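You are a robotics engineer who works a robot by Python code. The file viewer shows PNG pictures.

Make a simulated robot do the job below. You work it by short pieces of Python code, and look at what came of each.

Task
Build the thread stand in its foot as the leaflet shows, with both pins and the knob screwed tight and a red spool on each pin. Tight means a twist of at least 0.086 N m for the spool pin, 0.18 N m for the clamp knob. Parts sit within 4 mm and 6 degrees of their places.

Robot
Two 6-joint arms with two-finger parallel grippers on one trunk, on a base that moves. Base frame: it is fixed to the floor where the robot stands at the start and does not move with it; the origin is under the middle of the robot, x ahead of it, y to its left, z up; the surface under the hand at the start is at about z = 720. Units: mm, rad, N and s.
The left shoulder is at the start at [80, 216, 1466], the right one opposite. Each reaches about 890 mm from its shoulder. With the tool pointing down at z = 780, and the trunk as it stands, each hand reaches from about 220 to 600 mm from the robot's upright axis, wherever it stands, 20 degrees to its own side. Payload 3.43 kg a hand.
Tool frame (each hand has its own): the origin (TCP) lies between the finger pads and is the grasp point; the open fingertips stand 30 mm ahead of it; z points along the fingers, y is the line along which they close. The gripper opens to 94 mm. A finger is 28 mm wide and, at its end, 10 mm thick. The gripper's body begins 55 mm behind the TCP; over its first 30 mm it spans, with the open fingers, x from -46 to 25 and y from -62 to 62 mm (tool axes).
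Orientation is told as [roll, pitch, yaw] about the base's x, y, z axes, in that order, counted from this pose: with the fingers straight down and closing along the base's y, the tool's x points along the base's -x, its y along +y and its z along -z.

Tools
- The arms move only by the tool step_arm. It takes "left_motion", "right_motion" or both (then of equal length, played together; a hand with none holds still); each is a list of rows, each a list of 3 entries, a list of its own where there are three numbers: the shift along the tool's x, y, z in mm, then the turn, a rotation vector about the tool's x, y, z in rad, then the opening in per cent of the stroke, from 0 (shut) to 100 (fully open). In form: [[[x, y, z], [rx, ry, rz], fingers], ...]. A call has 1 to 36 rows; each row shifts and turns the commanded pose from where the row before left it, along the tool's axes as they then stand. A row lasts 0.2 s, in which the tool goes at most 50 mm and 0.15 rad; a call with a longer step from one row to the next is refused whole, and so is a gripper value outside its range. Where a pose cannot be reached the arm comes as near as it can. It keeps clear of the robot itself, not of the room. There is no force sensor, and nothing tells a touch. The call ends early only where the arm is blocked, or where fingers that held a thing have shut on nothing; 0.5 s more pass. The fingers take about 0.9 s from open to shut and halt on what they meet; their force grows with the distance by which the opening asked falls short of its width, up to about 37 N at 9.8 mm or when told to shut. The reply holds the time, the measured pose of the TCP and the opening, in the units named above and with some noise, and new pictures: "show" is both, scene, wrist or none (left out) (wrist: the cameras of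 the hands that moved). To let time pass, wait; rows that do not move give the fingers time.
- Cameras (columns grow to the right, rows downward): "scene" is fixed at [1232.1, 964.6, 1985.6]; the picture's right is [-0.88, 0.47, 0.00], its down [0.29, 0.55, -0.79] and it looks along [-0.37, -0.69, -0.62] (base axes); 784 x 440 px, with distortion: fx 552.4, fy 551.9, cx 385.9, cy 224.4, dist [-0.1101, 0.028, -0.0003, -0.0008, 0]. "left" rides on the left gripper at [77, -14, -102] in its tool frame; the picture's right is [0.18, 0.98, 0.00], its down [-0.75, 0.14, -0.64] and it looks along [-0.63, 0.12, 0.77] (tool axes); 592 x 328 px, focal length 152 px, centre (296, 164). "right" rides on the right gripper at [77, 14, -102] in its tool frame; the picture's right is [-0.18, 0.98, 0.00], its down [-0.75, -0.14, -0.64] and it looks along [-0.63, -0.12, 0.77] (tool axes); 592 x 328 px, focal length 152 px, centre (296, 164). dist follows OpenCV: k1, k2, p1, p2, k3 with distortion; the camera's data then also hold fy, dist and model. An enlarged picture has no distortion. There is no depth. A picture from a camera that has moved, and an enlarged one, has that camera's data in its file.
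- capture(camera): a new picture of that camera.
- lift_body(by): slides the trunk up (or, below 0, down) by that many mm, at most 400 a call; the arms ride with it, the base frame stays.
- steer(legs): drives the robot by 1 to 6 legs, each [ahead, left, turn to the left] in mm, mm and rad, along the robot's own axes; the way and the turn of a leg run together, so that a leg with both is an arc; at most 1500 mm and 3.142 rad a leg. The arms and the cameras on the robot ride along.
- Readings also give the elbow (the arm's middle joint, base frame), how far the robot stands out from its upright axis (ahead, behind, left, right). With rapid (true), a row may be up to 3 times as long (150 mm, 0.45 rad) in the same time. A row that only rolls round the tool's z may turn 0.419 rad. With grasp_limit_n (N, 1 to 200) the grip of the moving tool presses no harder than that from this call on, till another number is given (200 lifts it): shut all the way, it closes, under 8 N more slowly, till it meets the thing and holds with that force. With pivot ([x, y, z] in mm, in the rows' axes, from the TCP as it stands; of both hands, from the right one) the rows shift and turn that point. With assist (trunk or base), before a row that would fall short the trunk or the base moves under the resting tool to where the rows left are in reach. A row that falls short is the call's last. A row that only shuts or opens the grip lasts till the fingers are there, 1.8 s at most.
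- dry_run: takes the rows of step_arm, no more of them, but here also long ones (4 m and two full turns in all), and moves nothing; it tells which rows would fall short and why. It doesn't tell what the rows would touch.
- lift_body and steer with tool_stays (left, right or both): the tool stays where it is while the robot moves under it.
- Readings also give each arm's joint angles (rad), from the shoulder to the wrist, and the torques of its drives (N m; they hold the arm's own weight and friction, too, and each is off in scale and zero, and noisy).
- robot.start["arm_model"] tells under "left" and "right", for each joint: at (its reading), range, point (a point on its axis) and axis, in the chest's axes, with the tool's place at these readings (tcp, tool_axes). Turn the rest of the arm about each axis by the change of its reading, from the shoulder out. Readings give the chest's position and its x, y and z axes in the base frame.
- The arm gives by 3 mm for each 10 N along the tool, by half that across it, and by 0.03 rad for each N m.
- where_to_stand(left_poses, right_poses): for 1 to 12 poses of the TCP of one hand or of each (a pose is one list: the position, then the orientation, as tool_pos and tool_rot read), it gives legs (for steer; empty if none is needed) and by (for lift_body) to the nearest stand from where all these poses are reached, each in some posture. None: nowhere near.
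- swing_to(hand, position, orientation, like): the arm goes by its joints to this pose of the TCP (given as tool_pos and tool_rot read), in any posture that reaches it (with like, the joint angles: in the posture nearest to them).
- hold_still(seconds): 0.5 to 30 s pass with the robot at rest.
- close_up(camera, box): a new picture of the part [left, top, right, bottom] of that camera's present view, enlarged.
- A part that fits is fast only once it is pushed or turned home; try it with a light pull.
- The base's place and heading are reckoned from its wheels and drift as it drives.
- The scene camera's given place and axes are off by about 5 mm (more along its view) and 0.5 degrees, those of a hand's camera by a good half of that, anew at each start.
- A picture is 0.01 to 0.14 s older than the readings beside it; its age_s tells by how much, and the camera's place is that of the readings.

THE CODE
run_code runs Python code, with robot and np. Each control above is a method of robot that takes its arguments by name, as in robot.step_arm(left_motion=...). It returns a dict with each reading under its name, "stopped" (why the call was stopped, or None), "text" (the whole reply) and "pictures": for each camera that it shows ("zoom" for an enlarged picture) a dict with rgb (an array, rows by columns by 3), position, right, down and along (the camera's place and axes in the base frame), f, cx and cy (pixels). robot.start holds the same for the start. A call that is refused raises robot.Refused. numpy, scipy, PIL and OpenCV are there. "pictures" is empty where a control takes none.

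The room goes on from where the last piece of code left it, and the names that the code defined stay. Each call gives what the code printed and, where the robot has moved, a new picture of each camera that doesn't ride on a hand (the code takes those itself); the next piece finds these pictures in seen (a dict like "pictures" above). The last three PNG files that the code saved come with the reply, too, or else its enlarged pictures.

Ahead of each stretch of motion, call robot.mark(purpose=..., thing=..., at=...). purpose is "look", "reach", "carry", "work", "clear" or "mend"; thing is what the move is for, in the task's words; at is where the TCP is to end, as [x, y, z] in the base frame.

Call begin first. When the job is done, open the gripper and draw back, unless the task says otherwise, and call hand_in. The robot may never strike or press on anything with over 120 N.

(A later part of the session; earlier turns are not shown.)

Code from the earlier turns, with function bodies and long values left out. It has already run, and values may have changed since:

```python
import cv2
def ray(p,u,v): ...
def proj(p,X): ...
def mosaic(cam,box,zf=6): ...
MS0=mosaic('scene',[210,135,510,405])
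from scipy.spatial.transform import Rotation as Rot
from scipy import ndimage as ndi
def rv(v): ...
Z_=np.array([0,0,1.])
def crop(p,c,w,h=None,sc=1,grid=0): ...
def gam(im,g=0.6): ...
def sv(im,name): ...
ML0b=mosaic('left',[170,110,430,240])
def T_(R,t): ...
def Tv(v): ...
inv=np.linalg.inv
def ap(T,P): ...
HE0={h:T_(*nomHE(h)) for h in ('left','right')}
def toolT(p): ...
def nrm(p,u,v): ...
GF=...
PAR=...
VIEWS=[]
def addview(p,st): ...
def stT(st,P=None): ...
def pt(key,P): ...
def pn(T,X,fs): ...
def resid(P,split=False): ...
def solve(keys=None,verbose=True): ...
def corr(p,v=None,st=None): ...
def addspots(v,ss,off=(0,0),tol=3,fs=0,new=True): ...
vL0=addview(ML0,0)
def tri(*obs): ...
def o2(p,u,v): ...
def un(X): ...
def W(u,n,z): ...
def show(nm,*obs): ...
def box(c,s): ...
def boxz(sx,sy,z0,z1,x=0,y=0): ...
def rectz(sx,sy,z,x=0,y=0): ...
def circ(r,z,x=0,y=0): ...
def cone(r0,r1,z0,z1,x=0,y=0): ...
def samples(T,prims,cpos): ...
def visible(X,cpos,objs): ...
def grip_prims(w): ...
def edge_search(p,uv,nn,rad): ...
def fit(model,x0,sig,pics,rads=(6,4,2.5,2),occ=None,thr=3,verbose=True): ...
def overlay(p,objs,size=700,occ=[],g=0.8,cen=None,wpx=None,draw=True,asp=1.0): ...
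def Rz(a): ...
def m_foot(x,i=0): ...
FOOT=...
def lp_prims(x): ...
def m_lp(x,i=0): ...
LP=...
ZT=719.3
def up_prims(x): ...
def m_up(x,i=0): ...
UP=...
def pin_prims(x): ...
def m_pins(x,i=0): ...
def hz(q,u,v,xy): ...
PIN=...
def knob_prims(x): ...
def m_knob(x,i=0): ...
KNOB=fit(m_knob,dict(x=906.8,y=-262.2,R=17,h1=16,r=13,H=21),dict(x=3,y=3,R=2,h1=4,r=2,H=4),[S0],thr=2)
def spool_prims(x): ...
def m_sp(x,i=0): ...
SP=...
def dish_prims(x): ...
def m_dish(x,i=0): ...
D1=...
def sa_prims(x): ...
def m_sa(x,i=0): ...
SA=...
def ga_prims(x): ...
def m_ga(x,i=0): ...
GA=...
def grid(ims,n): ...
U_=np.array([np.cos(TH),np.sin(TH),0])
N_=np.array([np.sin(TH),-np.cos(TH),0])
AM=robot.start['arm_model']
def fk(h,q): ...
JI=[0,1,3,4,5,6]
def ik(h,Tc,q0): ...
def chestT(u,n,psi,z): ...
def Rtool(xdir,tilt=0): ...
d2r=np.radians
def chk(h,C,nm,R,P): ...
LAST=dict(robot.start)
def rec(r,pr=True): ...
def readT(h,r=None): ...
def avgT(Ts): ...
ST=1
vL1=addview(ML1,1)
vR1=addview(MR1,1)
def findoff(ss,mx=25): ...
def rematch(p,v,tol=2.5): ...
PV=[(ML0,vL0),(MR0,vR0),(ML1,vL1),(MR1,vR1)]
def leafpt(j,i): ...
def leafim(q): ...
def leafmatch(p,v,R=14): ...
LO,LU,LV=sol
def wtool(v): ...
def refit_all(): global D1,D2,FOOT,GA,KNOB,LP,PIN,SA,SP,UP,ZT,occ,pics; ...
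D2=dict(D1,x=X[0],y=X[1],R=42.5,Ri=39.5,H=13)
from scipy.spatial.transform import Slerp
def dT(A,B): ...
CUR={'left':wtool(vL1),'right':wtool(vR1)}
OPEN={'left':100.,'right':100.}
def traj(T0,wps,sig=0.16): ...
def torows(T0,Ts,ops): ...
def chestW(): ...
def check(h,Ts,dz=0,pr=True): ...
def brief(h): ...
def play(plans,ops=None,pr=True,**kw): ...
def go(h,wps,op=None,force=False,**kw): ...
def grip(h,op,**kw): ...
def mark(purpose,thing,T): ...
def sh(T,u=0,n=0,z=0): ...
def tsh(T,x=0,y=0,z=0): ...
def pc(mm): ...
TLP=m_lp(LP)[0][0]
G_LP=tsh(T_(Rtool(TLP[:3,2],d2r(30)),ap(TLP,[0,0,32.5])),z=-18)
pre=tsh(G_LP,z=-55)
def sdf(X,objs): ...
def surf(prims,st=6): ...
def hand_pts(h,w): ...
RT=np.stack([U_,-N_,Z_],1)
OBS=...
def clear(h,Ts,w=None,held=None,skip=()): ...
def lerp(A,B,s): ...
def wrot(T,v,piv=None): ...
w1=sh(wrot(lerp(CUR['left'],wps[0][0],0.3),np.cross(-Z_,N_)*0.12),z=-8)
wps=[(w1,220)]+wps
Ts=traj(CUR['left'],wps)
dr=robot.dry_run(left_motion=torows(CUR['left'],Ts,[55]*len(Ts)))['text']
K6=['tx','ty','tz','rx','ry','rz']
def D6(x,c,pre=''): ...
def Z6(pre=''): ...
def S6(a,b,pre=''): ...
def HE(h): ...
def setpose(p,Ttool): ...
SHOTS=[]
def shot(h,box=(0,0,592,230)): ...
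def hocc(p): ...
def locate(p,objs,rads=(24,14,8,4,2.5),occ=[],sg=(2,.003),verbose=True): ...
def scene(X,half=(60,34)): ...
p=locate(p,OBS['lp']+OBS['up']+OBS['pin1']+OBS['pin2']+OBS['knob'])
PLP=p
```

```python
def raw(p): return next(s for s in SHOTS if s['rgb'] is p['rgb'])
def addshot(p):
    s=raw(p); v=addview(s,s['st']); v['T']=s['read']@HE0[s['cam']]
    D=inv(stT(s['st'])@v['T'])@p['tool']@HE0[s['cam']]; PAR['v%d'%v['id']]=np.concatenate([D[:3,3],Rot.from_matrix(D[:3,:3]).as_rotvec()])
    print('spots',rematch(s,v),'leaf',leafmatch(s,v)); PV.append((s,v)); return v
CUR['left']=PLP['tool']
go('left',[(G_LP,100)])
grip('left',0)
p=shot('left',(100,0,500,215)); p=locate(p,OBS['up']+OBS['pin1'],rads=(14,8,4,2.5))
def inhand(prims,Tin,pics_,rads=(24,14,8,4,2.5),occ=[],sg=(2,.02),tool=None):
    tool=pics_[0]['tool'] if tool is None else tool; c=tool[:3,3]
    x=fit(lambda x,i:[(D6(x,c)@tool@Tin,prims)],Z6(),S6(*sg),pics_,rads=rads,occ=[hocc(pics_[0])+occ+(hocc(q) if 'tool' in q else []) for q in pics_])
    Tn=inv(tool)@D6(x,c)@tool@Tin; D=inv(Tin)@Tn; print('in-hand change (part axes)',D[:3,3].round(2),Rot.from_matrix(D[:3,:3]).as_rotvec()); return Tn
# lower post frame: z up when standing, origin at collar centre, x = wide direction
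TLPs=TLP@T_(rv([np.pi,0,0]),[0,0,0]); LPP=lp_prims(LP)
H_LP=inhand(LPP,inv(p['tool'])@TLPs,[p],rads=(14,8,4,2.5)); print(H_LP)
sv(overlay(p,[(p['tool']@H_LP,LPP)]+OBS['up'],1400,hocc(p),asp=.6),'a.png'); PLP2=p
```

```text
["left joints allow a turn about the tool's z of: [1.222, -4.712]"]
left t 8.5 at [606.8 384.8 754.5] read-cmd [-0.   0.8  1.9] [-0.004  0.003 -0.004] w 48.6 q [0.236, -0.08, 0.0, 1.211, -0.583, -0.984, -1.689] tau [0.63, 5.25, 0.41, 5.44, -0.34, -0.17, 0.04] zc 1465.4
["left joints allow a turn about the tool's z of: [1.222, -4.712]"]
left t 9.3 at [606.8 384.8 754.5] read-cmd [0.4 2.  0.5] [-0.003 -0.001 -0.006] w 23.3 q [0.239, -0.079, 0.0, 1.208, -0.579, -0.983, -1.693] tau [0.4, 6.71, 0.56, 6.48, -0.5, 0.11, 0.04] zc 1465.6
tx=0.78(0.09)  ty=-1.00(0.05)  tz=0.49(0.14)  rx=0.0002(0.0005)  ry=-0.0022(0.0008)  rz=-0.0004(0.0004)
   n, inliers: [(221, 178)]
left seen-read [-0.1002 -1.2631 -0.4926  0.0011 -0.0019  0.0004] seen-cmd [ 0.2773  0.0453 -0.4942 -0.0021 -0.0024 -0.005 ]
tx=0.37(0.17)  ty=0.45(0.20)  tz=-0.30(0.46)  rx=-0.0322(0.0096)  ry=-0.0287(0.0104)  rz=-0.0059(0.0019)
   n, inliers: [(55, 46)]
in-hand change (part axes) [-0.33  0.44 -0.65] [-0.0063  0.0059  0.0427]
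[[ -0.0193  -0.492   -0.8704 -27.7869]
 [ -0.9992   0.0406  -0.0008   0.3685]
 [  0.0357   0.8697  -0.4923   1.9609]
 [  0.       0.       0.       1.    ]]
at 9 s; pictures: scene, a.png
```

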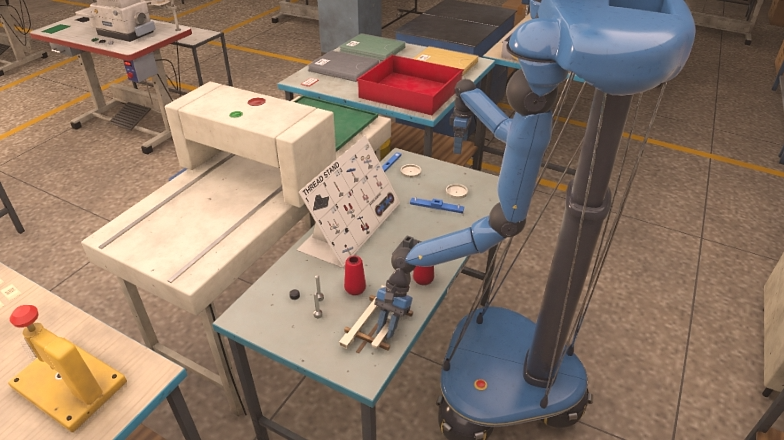

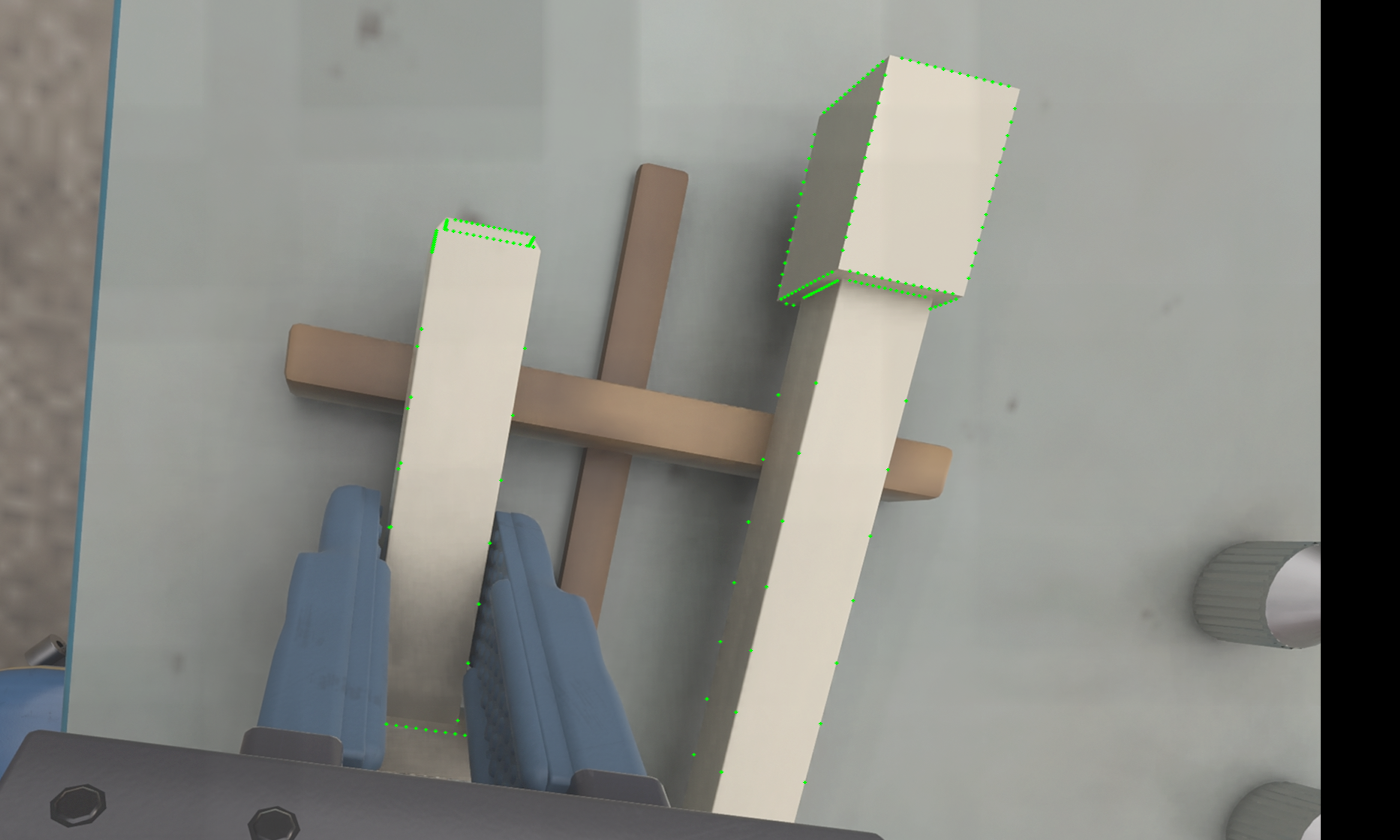

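```python
p=PLP2
sv(gam(crop(p,proj(p,ap(p['tool'],[0,0,5])),420,380,3)['rgb'],0.6),'a.png')
s=scene(G_LP[:3,3]); sv(gam(crop(s,proj(s,G_LP[:3,3]),260,220,5)['rgb'],0.7),'b.png')
# finger inner face, rectified, from the open-hand picture
q=corr(ML0b,vL0); T=wtool(vL0); zz,xx=np.mgrid[35:-45:-0.1,-20:20:0.1]; ims=[]
for y in(47,45.3):
    uv=proj(q,ap(T,np.stack([xx,0*xx+y,zz],-1))).astype(np.float32); im=gam(cv2.remap(q['rgb'],uv[...,0],uv[...,1],cv2.INTER_CUBIC),.5)
    for z_ in range(30,-45,-10): cv2.line(im,(0,(35-z_)*10),(25,(35-z_)*10),(255,255,0)); cv2.putText(im,str(z_),(0,(35-z_)*10-3),0,.5,(255,255,0))
    for x_ in(-14,-10,0,10,14): cv2.line(im,((x_+20)*10,0),((x_+20)*10,30),(255,255,0))
    ims.append(im)
sv(np.hstack(ims),'c.png')
```

```text
at 9 s; pictures: a.png, b.png, c.png
```

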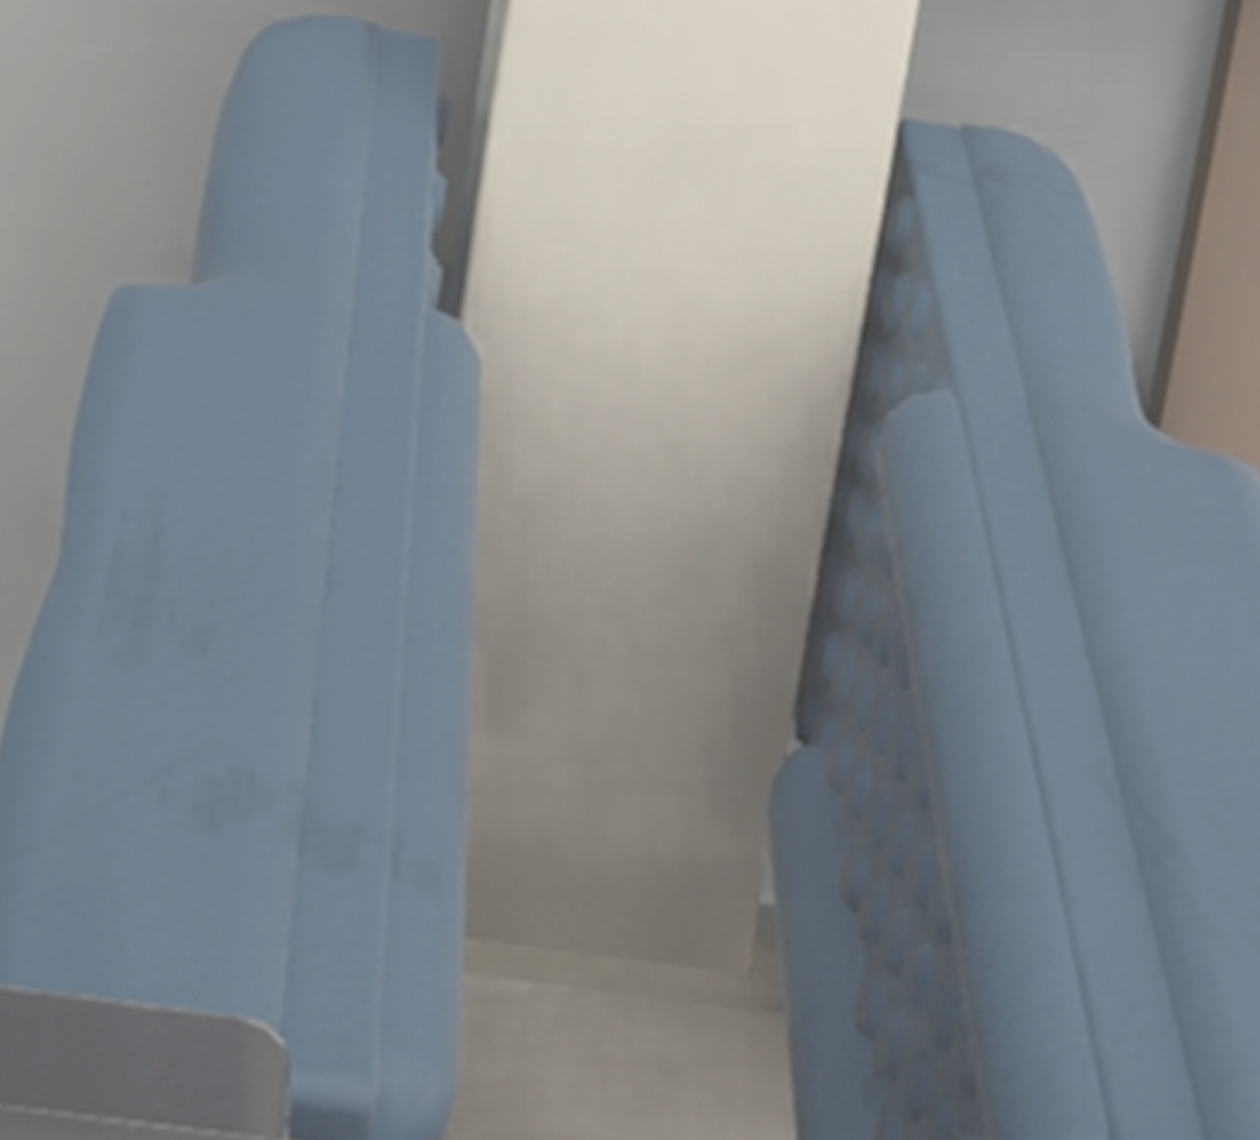

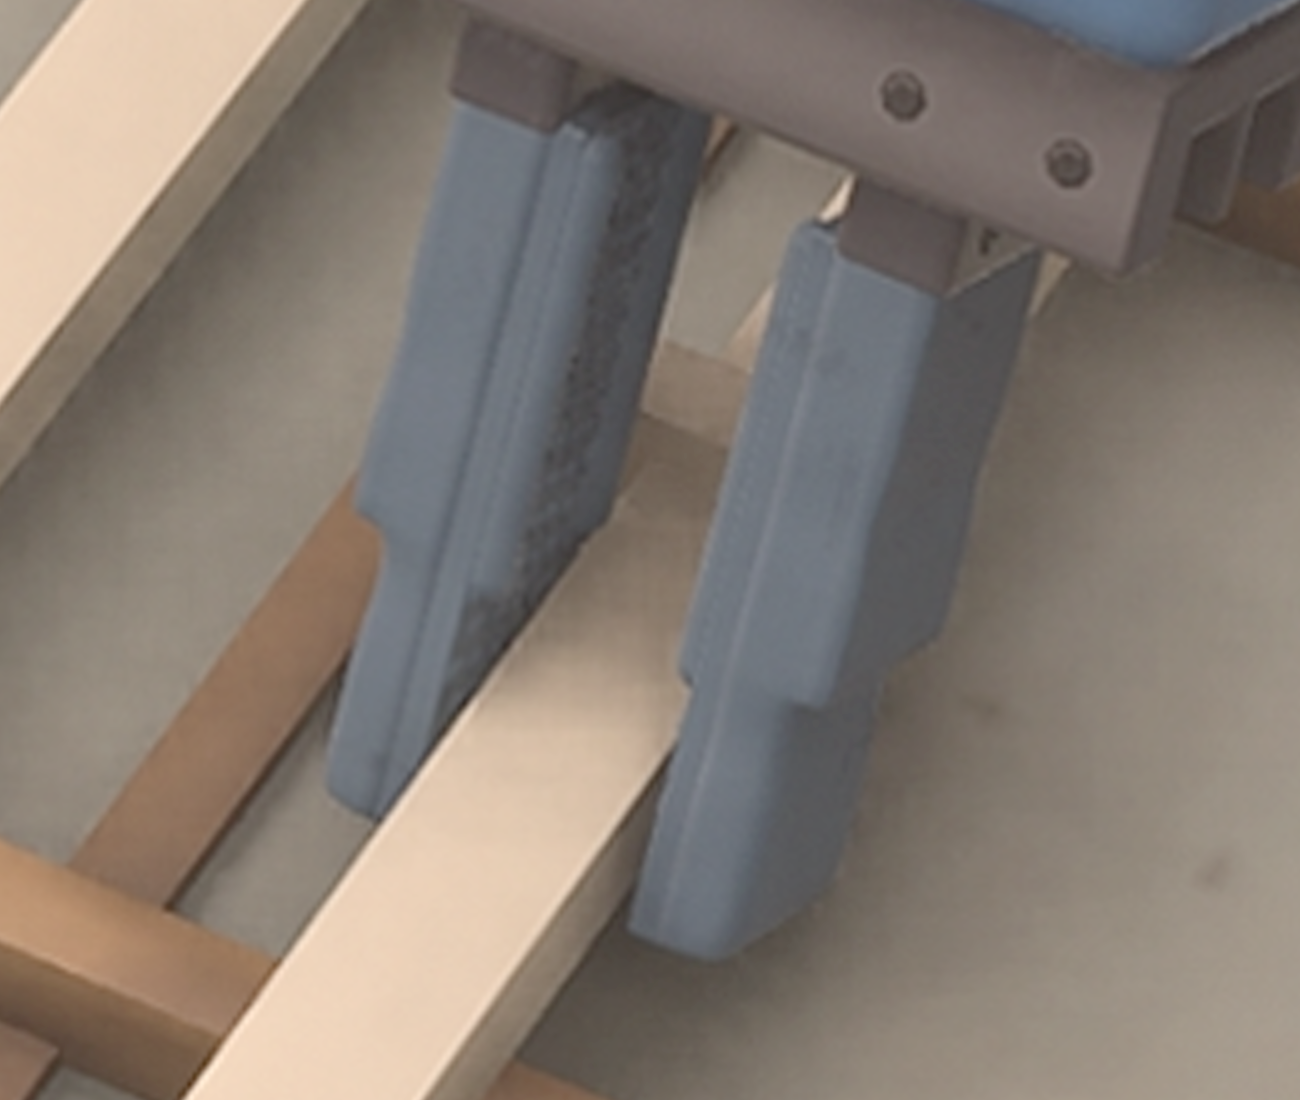

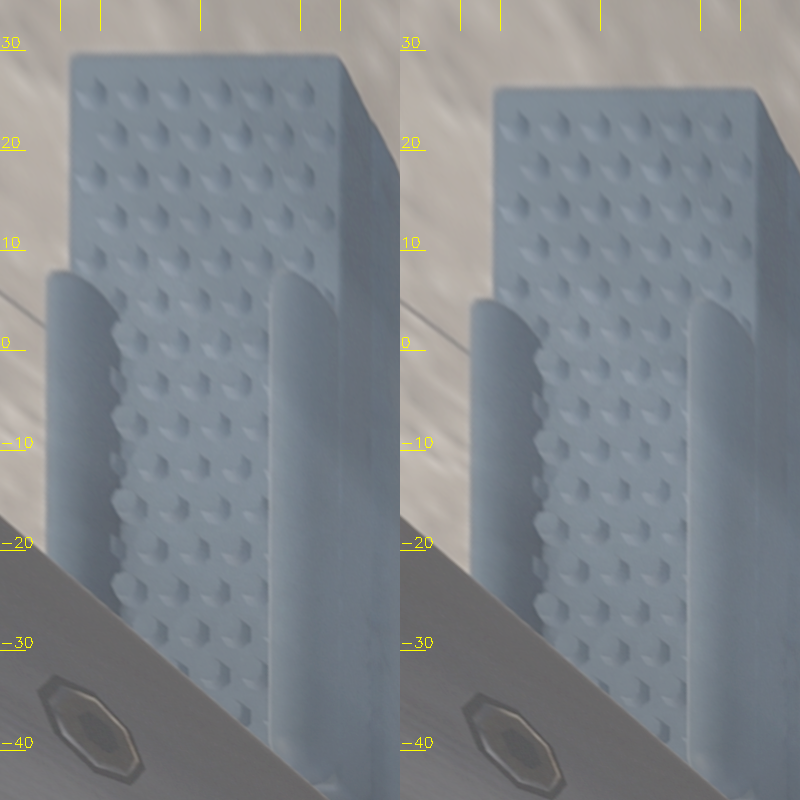

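```python
c=crop(p,proj(p,ap(p['tool'],[0,0,5])),420,380,3)
def intool(q,u,v,x=None,z=None):
    Ti=inv(q['tool']); o=ap(Ti,q['position']); d=Ti[:3,:3]@ray(q,u,v); t=(x-o[0])/d[0] if x is not None else (z-o[2])/d[2]; return o+t*d
print(intool(c,440,38,x=13.4),intool(c,902,120,x=13.4))
print('ridge',intool(c,481,370,x=11),intool(c,884,430,x=10),intool(c,772,800,x=-12),intool(c,805,745,x=-12))
print('post edge',intool(c,795,745,x=-12))
p2=shot('left',(250,90,348,190))
c2_=crop(p2,proj(p2,ap(p2['tool'],[0,0,5])),420,380,3)
sv(np.hstack([gam(c['rgb'][500:1100,600:1100],.8),gam(c2_['rgb'][500:1100,600:1100],.8)]),'a.png')
print(LAST['text'])
```

```text
[ 13.4    -12.372   30.8519] [13.4    12.5922 30.4587]
ridge [11.     -9.2898  3.5379] [10.     10.0517  5.3628] [-12.       9.8386   3.4415] [-12.      11.9475   8.2383]
post edge [-12.      11.3947   8.1207]
time_s: 9.3
left_tool_pos: [720.2, 2.7, 755.0]
left_tool_rot: [0.003, 0.522, -2.578]
left_gripper_width: 23.3
left_joint angles: [0.239, -0.079, 0.0, 1.208, -0.579, -0.983, -1.693]
left_joint torques: [0.4, 6.71, 0.56, 6.48, -0.5, 0.11, 0.04]
left_elbow: [407.1, 99.7, 1101.7]
right_tool_pos: [110.3, -514.9, 952.8]
right_tool_rot: [0.001, -0.001, -0.832]
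right_gripper_width: 94.0
right_joint angles: [0.653, -0.054, 0.0, 1.916, -0.002, -1.862, -0.653]
right_joint torques: [0.14, 8.27, 0.17, 7.49, -0.03, -0.06, -0.04]
right_elbow: [84.1, -202.3, 1102.0]
left joints allow a turn about the tool's z of: [1.222, -4.712]
trunk travel left (down, up): [-798.0, 42.0]
robot x, y, heading: [187.2, 18.6, -0.832]
stands out: [416.0, 396.0, 418.0, 479.0]
chest position: [186.5, 19.7, 1465.6]
chest axes: [[0.6744, -0.7384, -0.0002], [0.7384, 0.6744, 0.0], [0.0001, -0.0002, 1.0]]
at 9 s; pictures: a.png
```

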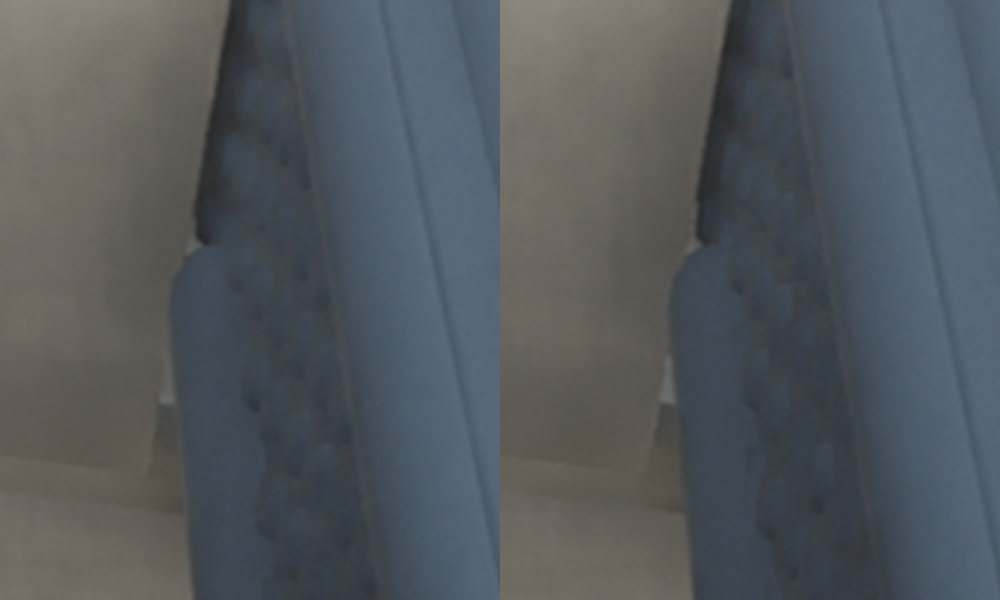

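```python
CUR['left']=PLP2['tool']
G2=sh(G_LP,u=-1.0,z=4.0)
mark('mend','lower post',G2)
play({'left':[CUR['left'],CUR['left'],G2,G2]},{'left':[pc(32),pc(32),pc(32),0]})
p=shot('left',(100,0,500,215)); p=locate(p,OBS['up']+OBS['pin1'],rads=(14,8,4,2.5)); PLP3=p
sv(gam(crop(p,proj(p,ap(p['tool'],[0,0,5])),420,380,2)['rgb'],0.6),'a.png')
```

```text
["left joints allow a turn about the tool's z of: [1.222, -4.712]"]
left t 11.3 at [605.8 384.8 758.5] read-cmd [-0.5  1.8  0.8] [0.001 0.007 0.002] w 18.8 q [0.223, -0.084, 0.0, 1.227, -0.586, -1.009, -1.679] tau [0.26, 5.91, 0.54, 6.24, -0.41, 0.09, -0.07] zc 1465.7
tx=1.14(0.09)  ty=-0.02(0.05)  tz=-0.17(0.15)  rx=0.0013(0.0005)  ry=-0.0017(0.0008)  rz=-0.0006(0.0004)
   n, inliers: [(249, 201)]
left seen-read [-0.9427 -0.639   0.1755 -0.0001 -0.0021  0.0006] seen-cmd [-0.7711  0.5933  0.5778  0.0016  0.0051  0.0035]
at 11 s; pictures: scene, a.png
```

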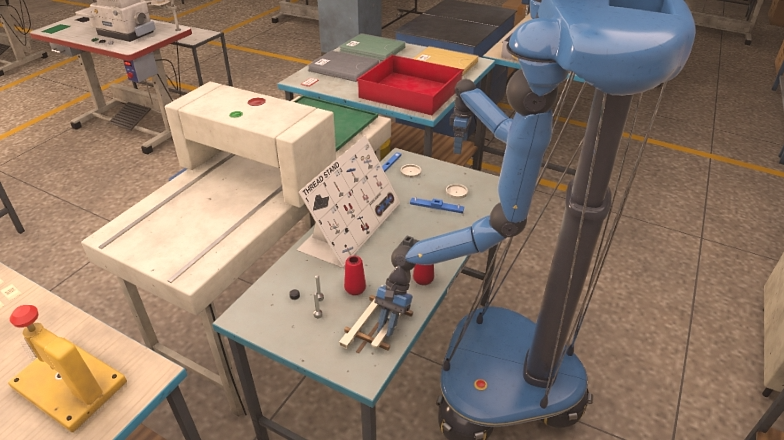

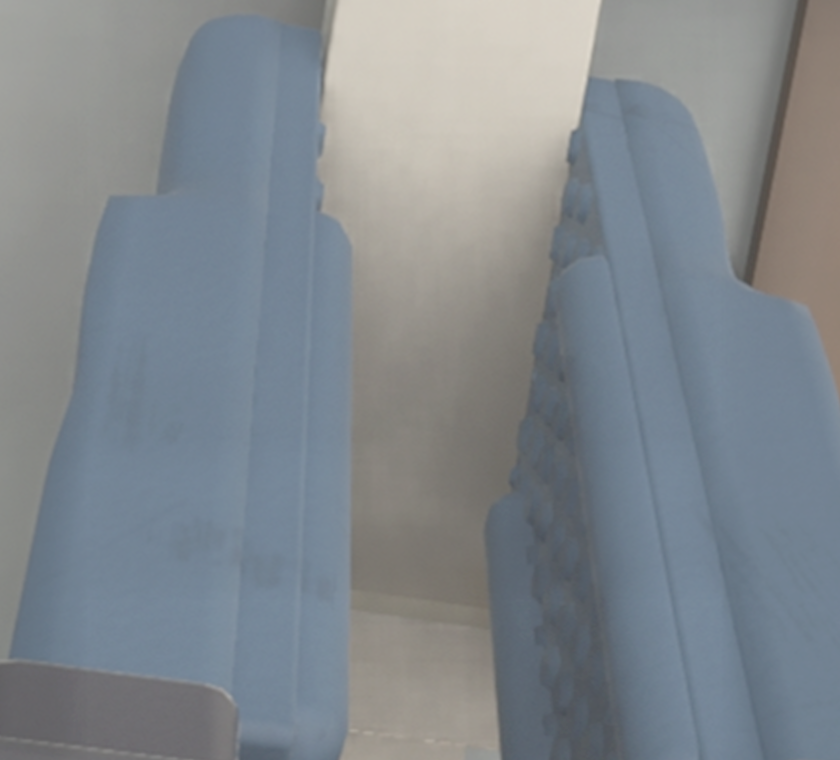

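```python
def gfeat(k,g):
    return np.array([k[1]*g[4],k[2]*((k[3] if len(k)>3 else 94.1)/2+PAR_gap(g)),g[5]]) if k[0]=='t' else np.array([k[1]*g[0],k[2]*(g[1] if k[0]=='s1' else g[2]),g[3]])
def PAR_gap(g): return 0.85
fs=1+PAR['left'][6]
GF['left']+=[(('t',1,-1,23.3),nrm(c,440,38)*fs),(('t',1,1,23.3),nrm(c,902,120)*fs)]
v5=addshot(PLP); v6=addshot(PLP3)
SV=np.array([.5,.5,.5,.0008,.0008,.0008])
solve(); 
import io,contextlib
with contextlib.redirect_stdout(io.StringIO()): refit_all()
print(FOOT,LP,ZT)
def upd_obs(keys):
    O={'foot':m_foot(FOOT),'lp':m_lp(LP),'up':m_up(UP),'pin1':m_pins(PIN)[:1],'pin2':m_pins(PIN)[1:],'knob':m_knob(KNOB),'sp1':m_sp(SP)[:1],'sp2':m_sp(SP)[1:],'sa':m_sa(SA),'ga':m_ga(GA),'d1':[(m_dish(D1)[0][0],[cone(43,43,0,13)])],'d2':[(m_dish(D2)[0][0],[cone(43,43,0,13)])],'table':[(T_(RT,W(235,590,ZT-20)),[box([0,0,0],[1185,566,40])])]}
    OBS.update({k:O[k] for k in O if k in keys})
upd_obs(list(OBS))
for v in VIEWS[1:]: print(PAR['v%d'%v['id']])
p=locate(setpose(PLP3,wtool(v6)),OBS['up']+OBS['pin1'],rads=(8,4,2.5),sg=(1,.001))
TLPs=m_lp(LP)[0][0]@T_(rv([np.pi,0,0]),[0,0,0]); LPP=lp_prims(dict(LP,w=20,t=12,l0=100,l1=100))
H_LP=inhand(LPP,inv(p['tool'])@TLPs,[p],rads=(14,8,4,2.5),sg=(1,.004)); print(H_LP)
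CUR['left']=p['tool']
```

```text
spots 7 leaf 0
spots 2 leaf 0
scene [ 2.5183 -1.2795 -6.534  -0.0019  0.002   0.0047 -0.0023] +- [1.0499 0.858  4.5602 0.0004 0.0006 0.0006 0.0025]
left [-4.2265 -1.3147 -3.0041 -0.0005 -0.0042 -0.0001 -0.0011] +- [0.1095 0.4263 0.6384 0.0008 0.0007 0.0007 0.0012]
right [ 0.7023  1.3417 -4.7673  0.0002 -0.0019  0.      0.0001] +- [0.1077 0.4251 0.6701 0.0011 0.0009 0.0007 0.0019]
zt [718.6548] +- [0.7817]
g [ 24.4099  21.5488  39.3103 -64.0931  13.5672  30.1464] +- [0.2514 0.1145 0.2018 0.6591 0.1428 0.6178]
st1 [ 3.7708  4.3896  0.048   0.0001 -0.0001  0.0118] +- [0.4322 0.502  0.2526 0.0004 0.0004 0.0007]
{'pri': 0.55, 'st': 0.19, 'gleft': 0.37, 'gright': 0.32, 'gs': 0.36, 'o0': 0.2, 'p1': 0.25, 'o1': 0.2, 'p2': 0.4, 'o2': 0.27, 'p3': 0.79, 'o3': 0.19, 'p4': 0.36, 'o4': 0.28, 'p5': 0.46, 'o5': 0.24, 'p6': 0.55, 'o6': 0.35}
{'x': np.float64(472.4881737238155), 'y': np.float64(-293.4488196346369), 'a': np.float64(0.5801977051175609), 'sx': np.float64(32.66135942781005), 'sy': np.float64(24.704234190697072), 'zp': np.float64(724.3955058462803), 'zt': np.float64(764.6985132761785), 'hx': np.float64(20.441305311427552), 'hy': np.float64(12.449306410204459), 'px': np.float64(109.60372296552403), 'py': np.float64(69.35280605407866)} {'x': np.float64(699.90189310233), 'y': np.float64(-0.6790287533104189), 'z': np.float64(740.460737876576), 'a': np.float64(0.5803572499452087), 'w': np.float64(19.927978240155348), 't': np.float64(12.072736477842287), 'l0': np.float64(100.13042636694897), 'l1': np.float64(100.2407315522896), 'ch': np.float64(2.566680112009571), 'cs': np.float64(1.6969160285515756), 'cw': np.float64(31.598628333555585), 'ct': np.float64(23.46866228714879), 'cl': np.float64(9.527868797813452)} 718.6548213948507
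[ 0.1211  0.2124  0.005   0.0002  0.0002 -0.0001]
[-0.3924 -0.0907 -0.2241  0.0001 -0.0002 -0.0002]
[-0.1601  0.0562 -0.3385 -0.0005  0.0001  0.0014]
[ 0.3338  0.1643  0.1341 -0.0001 -0.0002 -0.0002]
[ 0.4076  0.1536  0.3465 -0.0001 -0.     -0.0001]
[-0.6155 -0.0927 -0.176   0.0001 -0.0001 -0.0003]
tx=0.10(0.08)  ty=-0.11(0.04)  tz=-0.02(0.12)  rx=0.0002(0.0004)  ry=0.0002(0.0007)  rz=-0.0004(0.0004)
   n, inliers: [(248, 195)]
left seen-read [ 0.0042 -0.7987  0.1231 -0.0001  0.0001  0.0007] seen-cmd [0.8607 0.3911 0.6365 0.002  0.0071 0.0035]
tx=0.91(0.12)  ty=-0.03(0.15)  tz=0.38(0.24)  rx=0.0002(0.0038)  ry=-0.0013(0.0038)  rz=-0.0066(0.0023)
   n, inliers: [(43, 32)]
in-hand change (part axes) [-0.39 -0.35 -0.78] [-0.0012  0.0066  0.0006]
[[  0.0073  -0.5051  -0.863  -27.3992]
 [ -0.9999   0.0026  -0.01    -0.4173]
 [  0.0073   0.8631  -0.5051   5.2063]
 [  0.       0.       0.       1.    ]]
at 11 s; pictures: none, as the robot has not moved
```

```python
TF=T_(Rz(FOOT['a']),[FOOT['x'],FOOT['y'],FOOT['zt']])   # top of the slot
def place(Tpart,H,want):
    "tool pose for part pose; picks the 180-degree twin whose tool x is nearest to want"
    c=[Tpart@T_(Rz(a),[0,0,0])@inv(H) for a in(0,np.pi)]; return max(c,key=lambda T:T[:3,0]@want)
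PRE=place(sh(TF,z=110),H_LP,-N_); print(un(PRE[:3,3]))
A=sh(CUR['left'],z=70)
def at(T,u,n,z): return T_(T[:3,:3],W(u,n,z))
B=at(lerp(A,PRE,0.35),520,420,945); C_=at(lerp(A,PRE,0.95),262,478,935)
Ts=traj(CUR['left'],[(A,130),(B,220),(C_,220),(sh(PRE,z=35),150),(PRE,80)])
ok=check('left',Ts); clear('left',Ts,20,(H_LP,LPP),skip=['lp'])
print(robot.dry_run(left_motion=torows(CUR['left'],Ts,[0]*len(Ts)))['text'])
```

```text
[234.4101 486.1794 853.6775]
left 24 rows: err 0.0 margin 0.48 maxstep 0.38 minelbow 1.23 elbowz 1102 min|q6| 0.65 end [-0.88 -0.22  0.    1.43 -1.17 -0.65  1.49]
left hand {'table': (10, 0), 'up': (44, 0), 'sp1': (49, 23), 'rack': (20, 0)}
  held {'table': (13, 0), 'foot': (13, 23), 'up': (54, 0), 'sp1': (42, 15), 'rack': (6, 0)}
every row is in reach
at 11 s; pictures: scene
```

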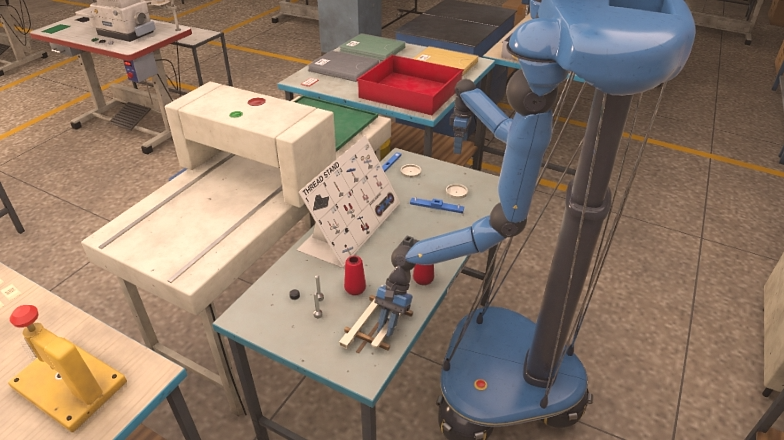

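```python
mark('carry','lower post',sh(PRE,z=-50))
play({'left':Ts}); del OBS['lp']
p=shot('left',(100,0,500,215)); p=locate(p,OBS['foot'],occ=[(p['tool']@H_LP,LPP)])
s=scene(sh(TF,z=60)[:3,3],(60,55)); pr_=shot('right',(440,20,592,150)); pr_=setpose(pr_,wtool(vR1))
H_LP=inhand(LPP,H_LP,[p,s],rads=(14,8,4,2.5),occ=OBS['sp1']+OBS['foot'])
print('post end vs slot',dT(place(TF,np.eye(4),(p['tool']@H_LP)[:3,0]),tsh(p['tool']@H_LP,z=-100)))
o=[(p['tool']@H_LP,LPP)]+OBS['foot']
sv(np.hstack([overlay(q,o,750,hocc(p),asp=1.2) for q in(p,s)]),'a.png'); sv(overlay(pr_,o,700,hocc(p)),'b.png')
```

```text
["left joints allow a turn about the tool's z of: [4.363, -1.396]"]
left t 16.4 at [234.4 486.2 853.7] read-cmd [-2.4 -0.7  0.5] [ 0.007 -0.001 -0.004] w 19.1 q [-0.888, -0.22, 0.0, 1.436, -1.147, -0.658, 1.475] tau [-0.04, 4.82, 0.42, 8.55, -0.61, 0.03, 0.01] zc 1465.7
tx=-0.27(0.17)  ty=-1.33(0.16)  tz=0.63(0.09)  rx=0.0022(0.0014)  ry=-0.0002(0.0013)  rz=0.0005(0.0016)
   n, inliers: [(176, 148)]
left seen-read [ 0.9521 -0.96   -0.6305 -0.0018 -0.0014 -0.0005] seen-cmd [-1.0933 -1.1669 -0.2621  0.0057 -0.0022 -0.004 ]
tx=0.34(0.07)  ty=-0.30(0.08)  tz=0.01(0.05)  rx=-0.0011(0.0007)  ry=0.0041(0.0008)  rz=-0.0014(0.0045)
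   n, inliers: [(60, 38), (292, 261)]
in-hand change (part axes) [-0.18  0.47 -0.01] [-0.0013 -0.004  -0.0015]
post end vs slot [-1.564  -1.2868  9.6237  0.007  -0.0062 -0.0054]
at 16 s; pictures: scene, a.png, b.png
```

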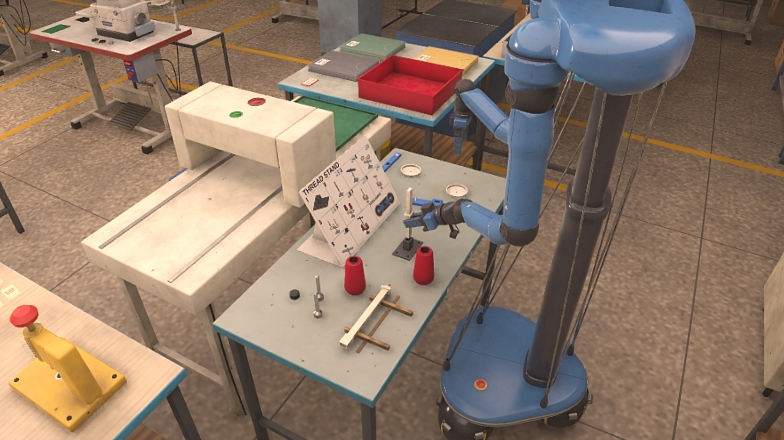

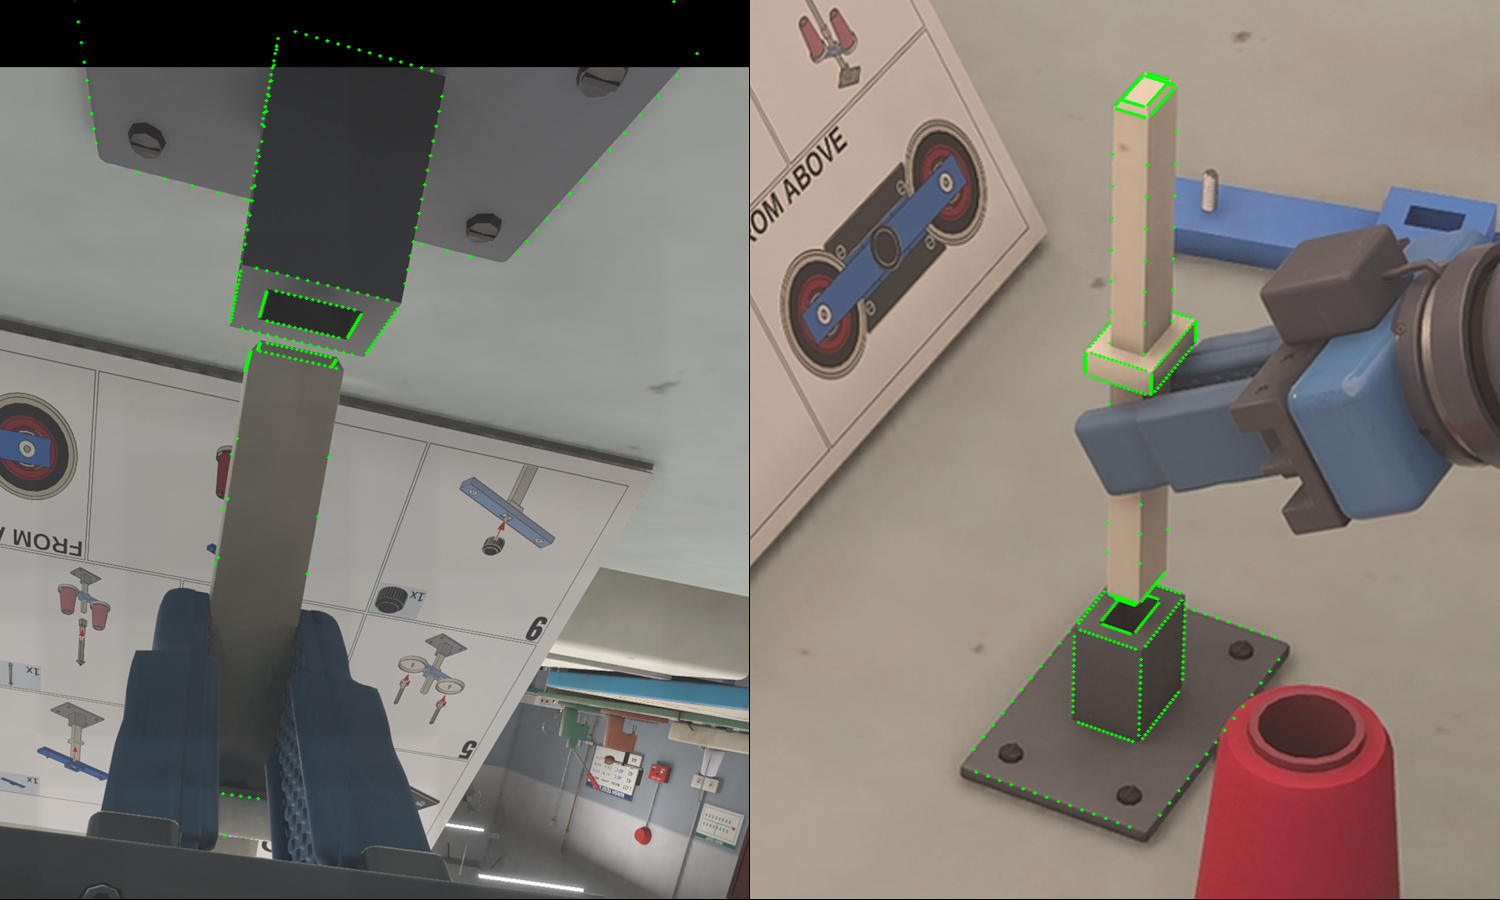

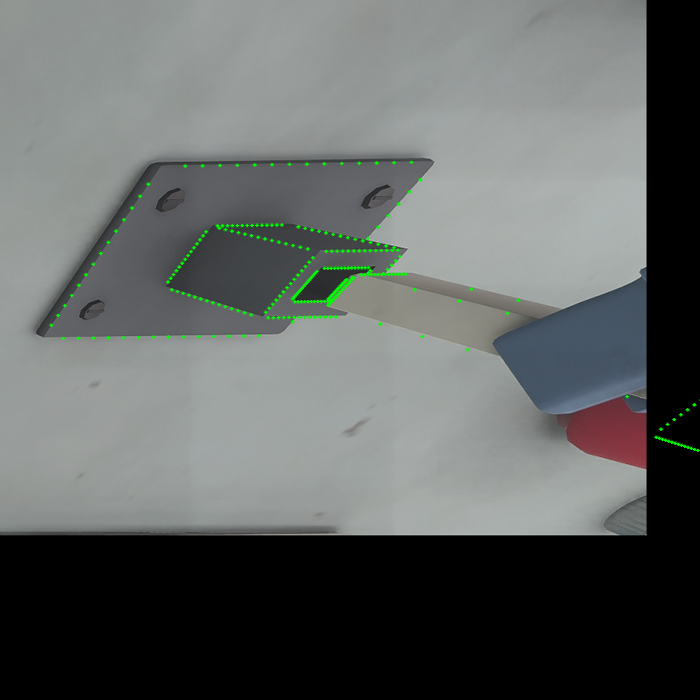

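```python
CUR['left']=p['tool']
T1=place(sh(TF,z=101.5),H_LP,-N_)
go('left',[(T1,30)])
def meas_lp(draw=True):
    global H_LP,p,s
    p=shot('left',(100,0,500,215)); p=locate(p,OBS['foot'],occ=[(p['tool']@H_LP,LPP)])
    s=scene(sh(TF,z=60)[:3,3],(60,55))
    H_LP=inhand(LPP,H_LP,[p,s],rads=(8,4,2.5),occ=OBS['sp1']+OBS['foot'])
    print('post end vs slot',dT(place(TF,np.eye(4),(p['tool']@H_LP)[:3,0]),tsh(p['tool']@H_LP,z=-100)))
    o=[(p['tool']@H_LP,LPP)]+OBS['foot']
    if draw: sv(np.hstack([overlay(q,o,600,hocc(p),asp=1.2) for q in(p,s)]),'a.png')
meas_lp(False)
```

```text
["left joints allow a turn about the tool's z of: [4.538, -1.396]"]
left t 17.6 at [234.3 485.7 845.2] read-cmd [-0.1  0.6  0.6] [-0.004 -0.001  0.004] w 19.1 q [-0.892, -0.208, 0.0, 1.388, -1.21, -0.656, 1.548] tau [0.27, 5.04, 0.19, 8.38, -0.63, -0.02, -0.03] zc 1465.7
tx=0.63(0.19)  ty=-0.95(0.18)  tz=0.05(0.06)  rx=-0.0010(0.0014)  ry=-0.0055(0.0014)  rz=0.0009(0.0016)
   n, inliers: [(159, 140)]
left seen-read [-0.0054 -1.1371 -0.0424  0.0039 -0.0041 -0.0009] seen-cmd [ 0.7831 -0.1645  0.3162 -0.0002 -0.006   0.0037]
tx=-0.16(0.08)  ty=0.11(0.09)  tz=-0.15(0.05)  rx=-0.0022(0.0007)  ry=-0.0060(0.0008)  rz=0.0047(0.0049)
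   n, inliers: [(60, 32), (293, 266)]
in-hand change (part axes) [ 0.07 -0.29 -0.05] [0.0051 0.0038 0.0046]
post end vs slot [ 0.6934  0.0768  1.7702 -0.0053 -0.0022  0.0083]
at 18 s; pictures: scene, 341_zoom.png, 342_zoom.png, 343_zoom.png
```

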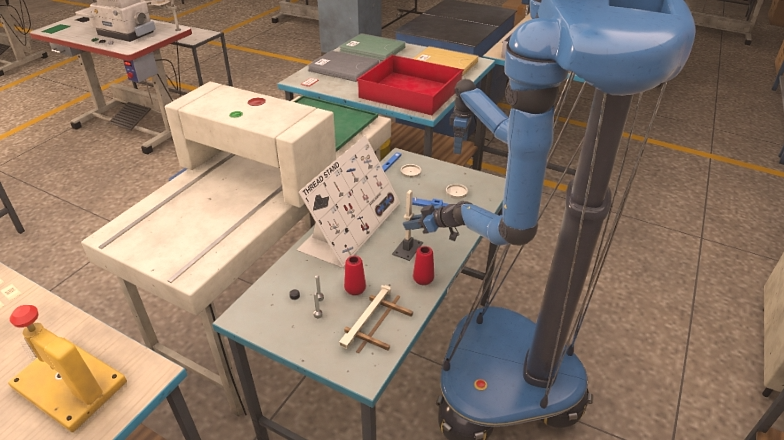

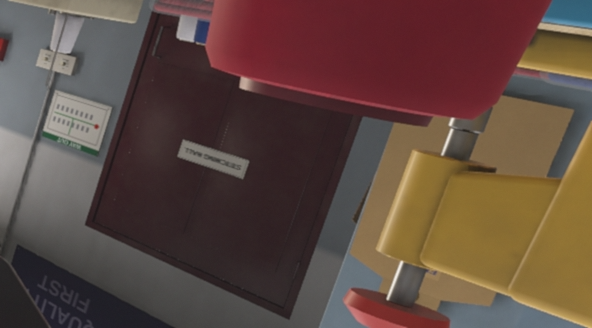

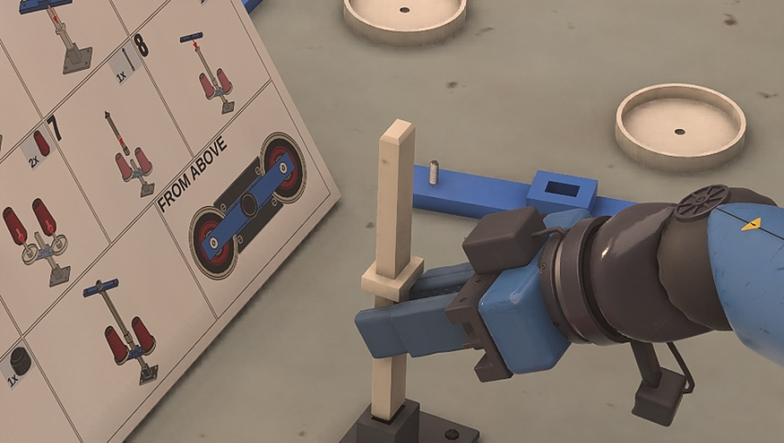

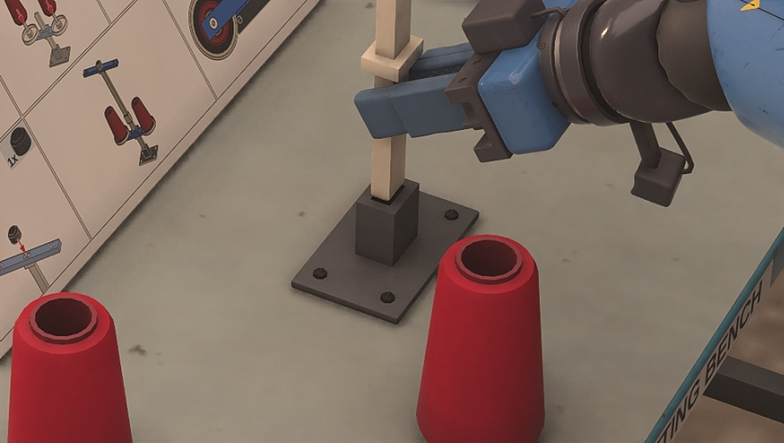

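```python
def jac(h,q,Pw):
    m=AM[h]; T=chestW(); J=[]
    for i in JI:
        a=np.array(m['axis'][i]); a=a/np.linalg.norm(a); o=np.array(m['point'][i]); J.append(np.cross(T[:3,:3]@a,Pw-ap(T,o))/1000)
        R=rv(a*(q[i]-m['at'][i])); T=T@T_(R,o-R@o)
    return np.array(J)
TAU0={}
def tare(h): TAU0[h]=np.array(LAST[h+'_joint torques'])
def force(h,Pw=None):
    Pw=ap(CUR[h],[0,0,25]) if Pw is None else Pw; w=1/np.array([.4,1,.7,.12,.12,.07])
    F=np.linalg.lstsq(jac(h,LAST[h+'_joint angles'],Pw)*w[:,None],(np.array(LAST[h+'_joint torques'])-TAU0[h])[JI]*w,rcond=None)[0]; print('force by hand (u,n,z)',un(F).round(1)); return un(F)
def tiny(): sv(np.zeros((8,8,3),np.uint8),'a.png')
tare('left')
CUR['left']=p['tool']
T2=place(sh(TF,z=60),H_LP,-N_)
mark('carry','lower post',T2)
go('left',[(sh(T2,z=32),25),(T2,45)]); force('left')
meas_lp()
cb=[(p['tool']@HE('left'),[box([0,0,-14],[46,26,28])])]
s2=scene(p['position']); sv(overlay(s2,cb,500,wpx=200),'b.png')
```

```text
["left joints allow a turn about the tool's z of: [4.712, -1.222]"]
left t 19.5 at [234.4 485.9 803.8] read-cmd [-1.8  0.3  1.4] [-0.005  0.01  -0.001] w 19.1 q [-0.888, -0.136, 0.0, 1.171, -1.393, -0.609, 1.765] tau [0.38, 5.98, 0.22, 6.36, -0.56, -0.12, 0.08] zc 1465.7
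force by hand (u,n,z) [ 0.4  1.7 -2.3]
tx=-0.44(0.08)  ty=-1.47(0.08)  tz=0.19(0.05)  rx=0.0002(0.0009)  ry=-0.0007(0.0007)  rz=-0.0008(0.0013)
   n, inliers: [(149, 107)]
left seen-read [ 1.1791 -0.9897 -0.1901  0.0002 -0.0007  0.0008] seen-cmd [-0.0891 -0.439   0.6433 -0.0031  0.0092  0.0002]
tx=0.99(0.11)  ty=0.18(0.13)  tz=0.17(0.07)  rx=-0.0007(0.0015)  ry=0.0058(0.0012)  rz=-0.0045(0.0055)
   n, inliers: [(6, 6), (245, 223)]
in-hand change (part axes) [-0.96  0.44  0.12] [-0.0025 -0.0053 -0.0045]
post end vs slot [  1.0745  -0.0076 -39.1754  -0.0005   0.0039  -0.0042]
at 20 s; pictures: scene, a.png, b.png
```

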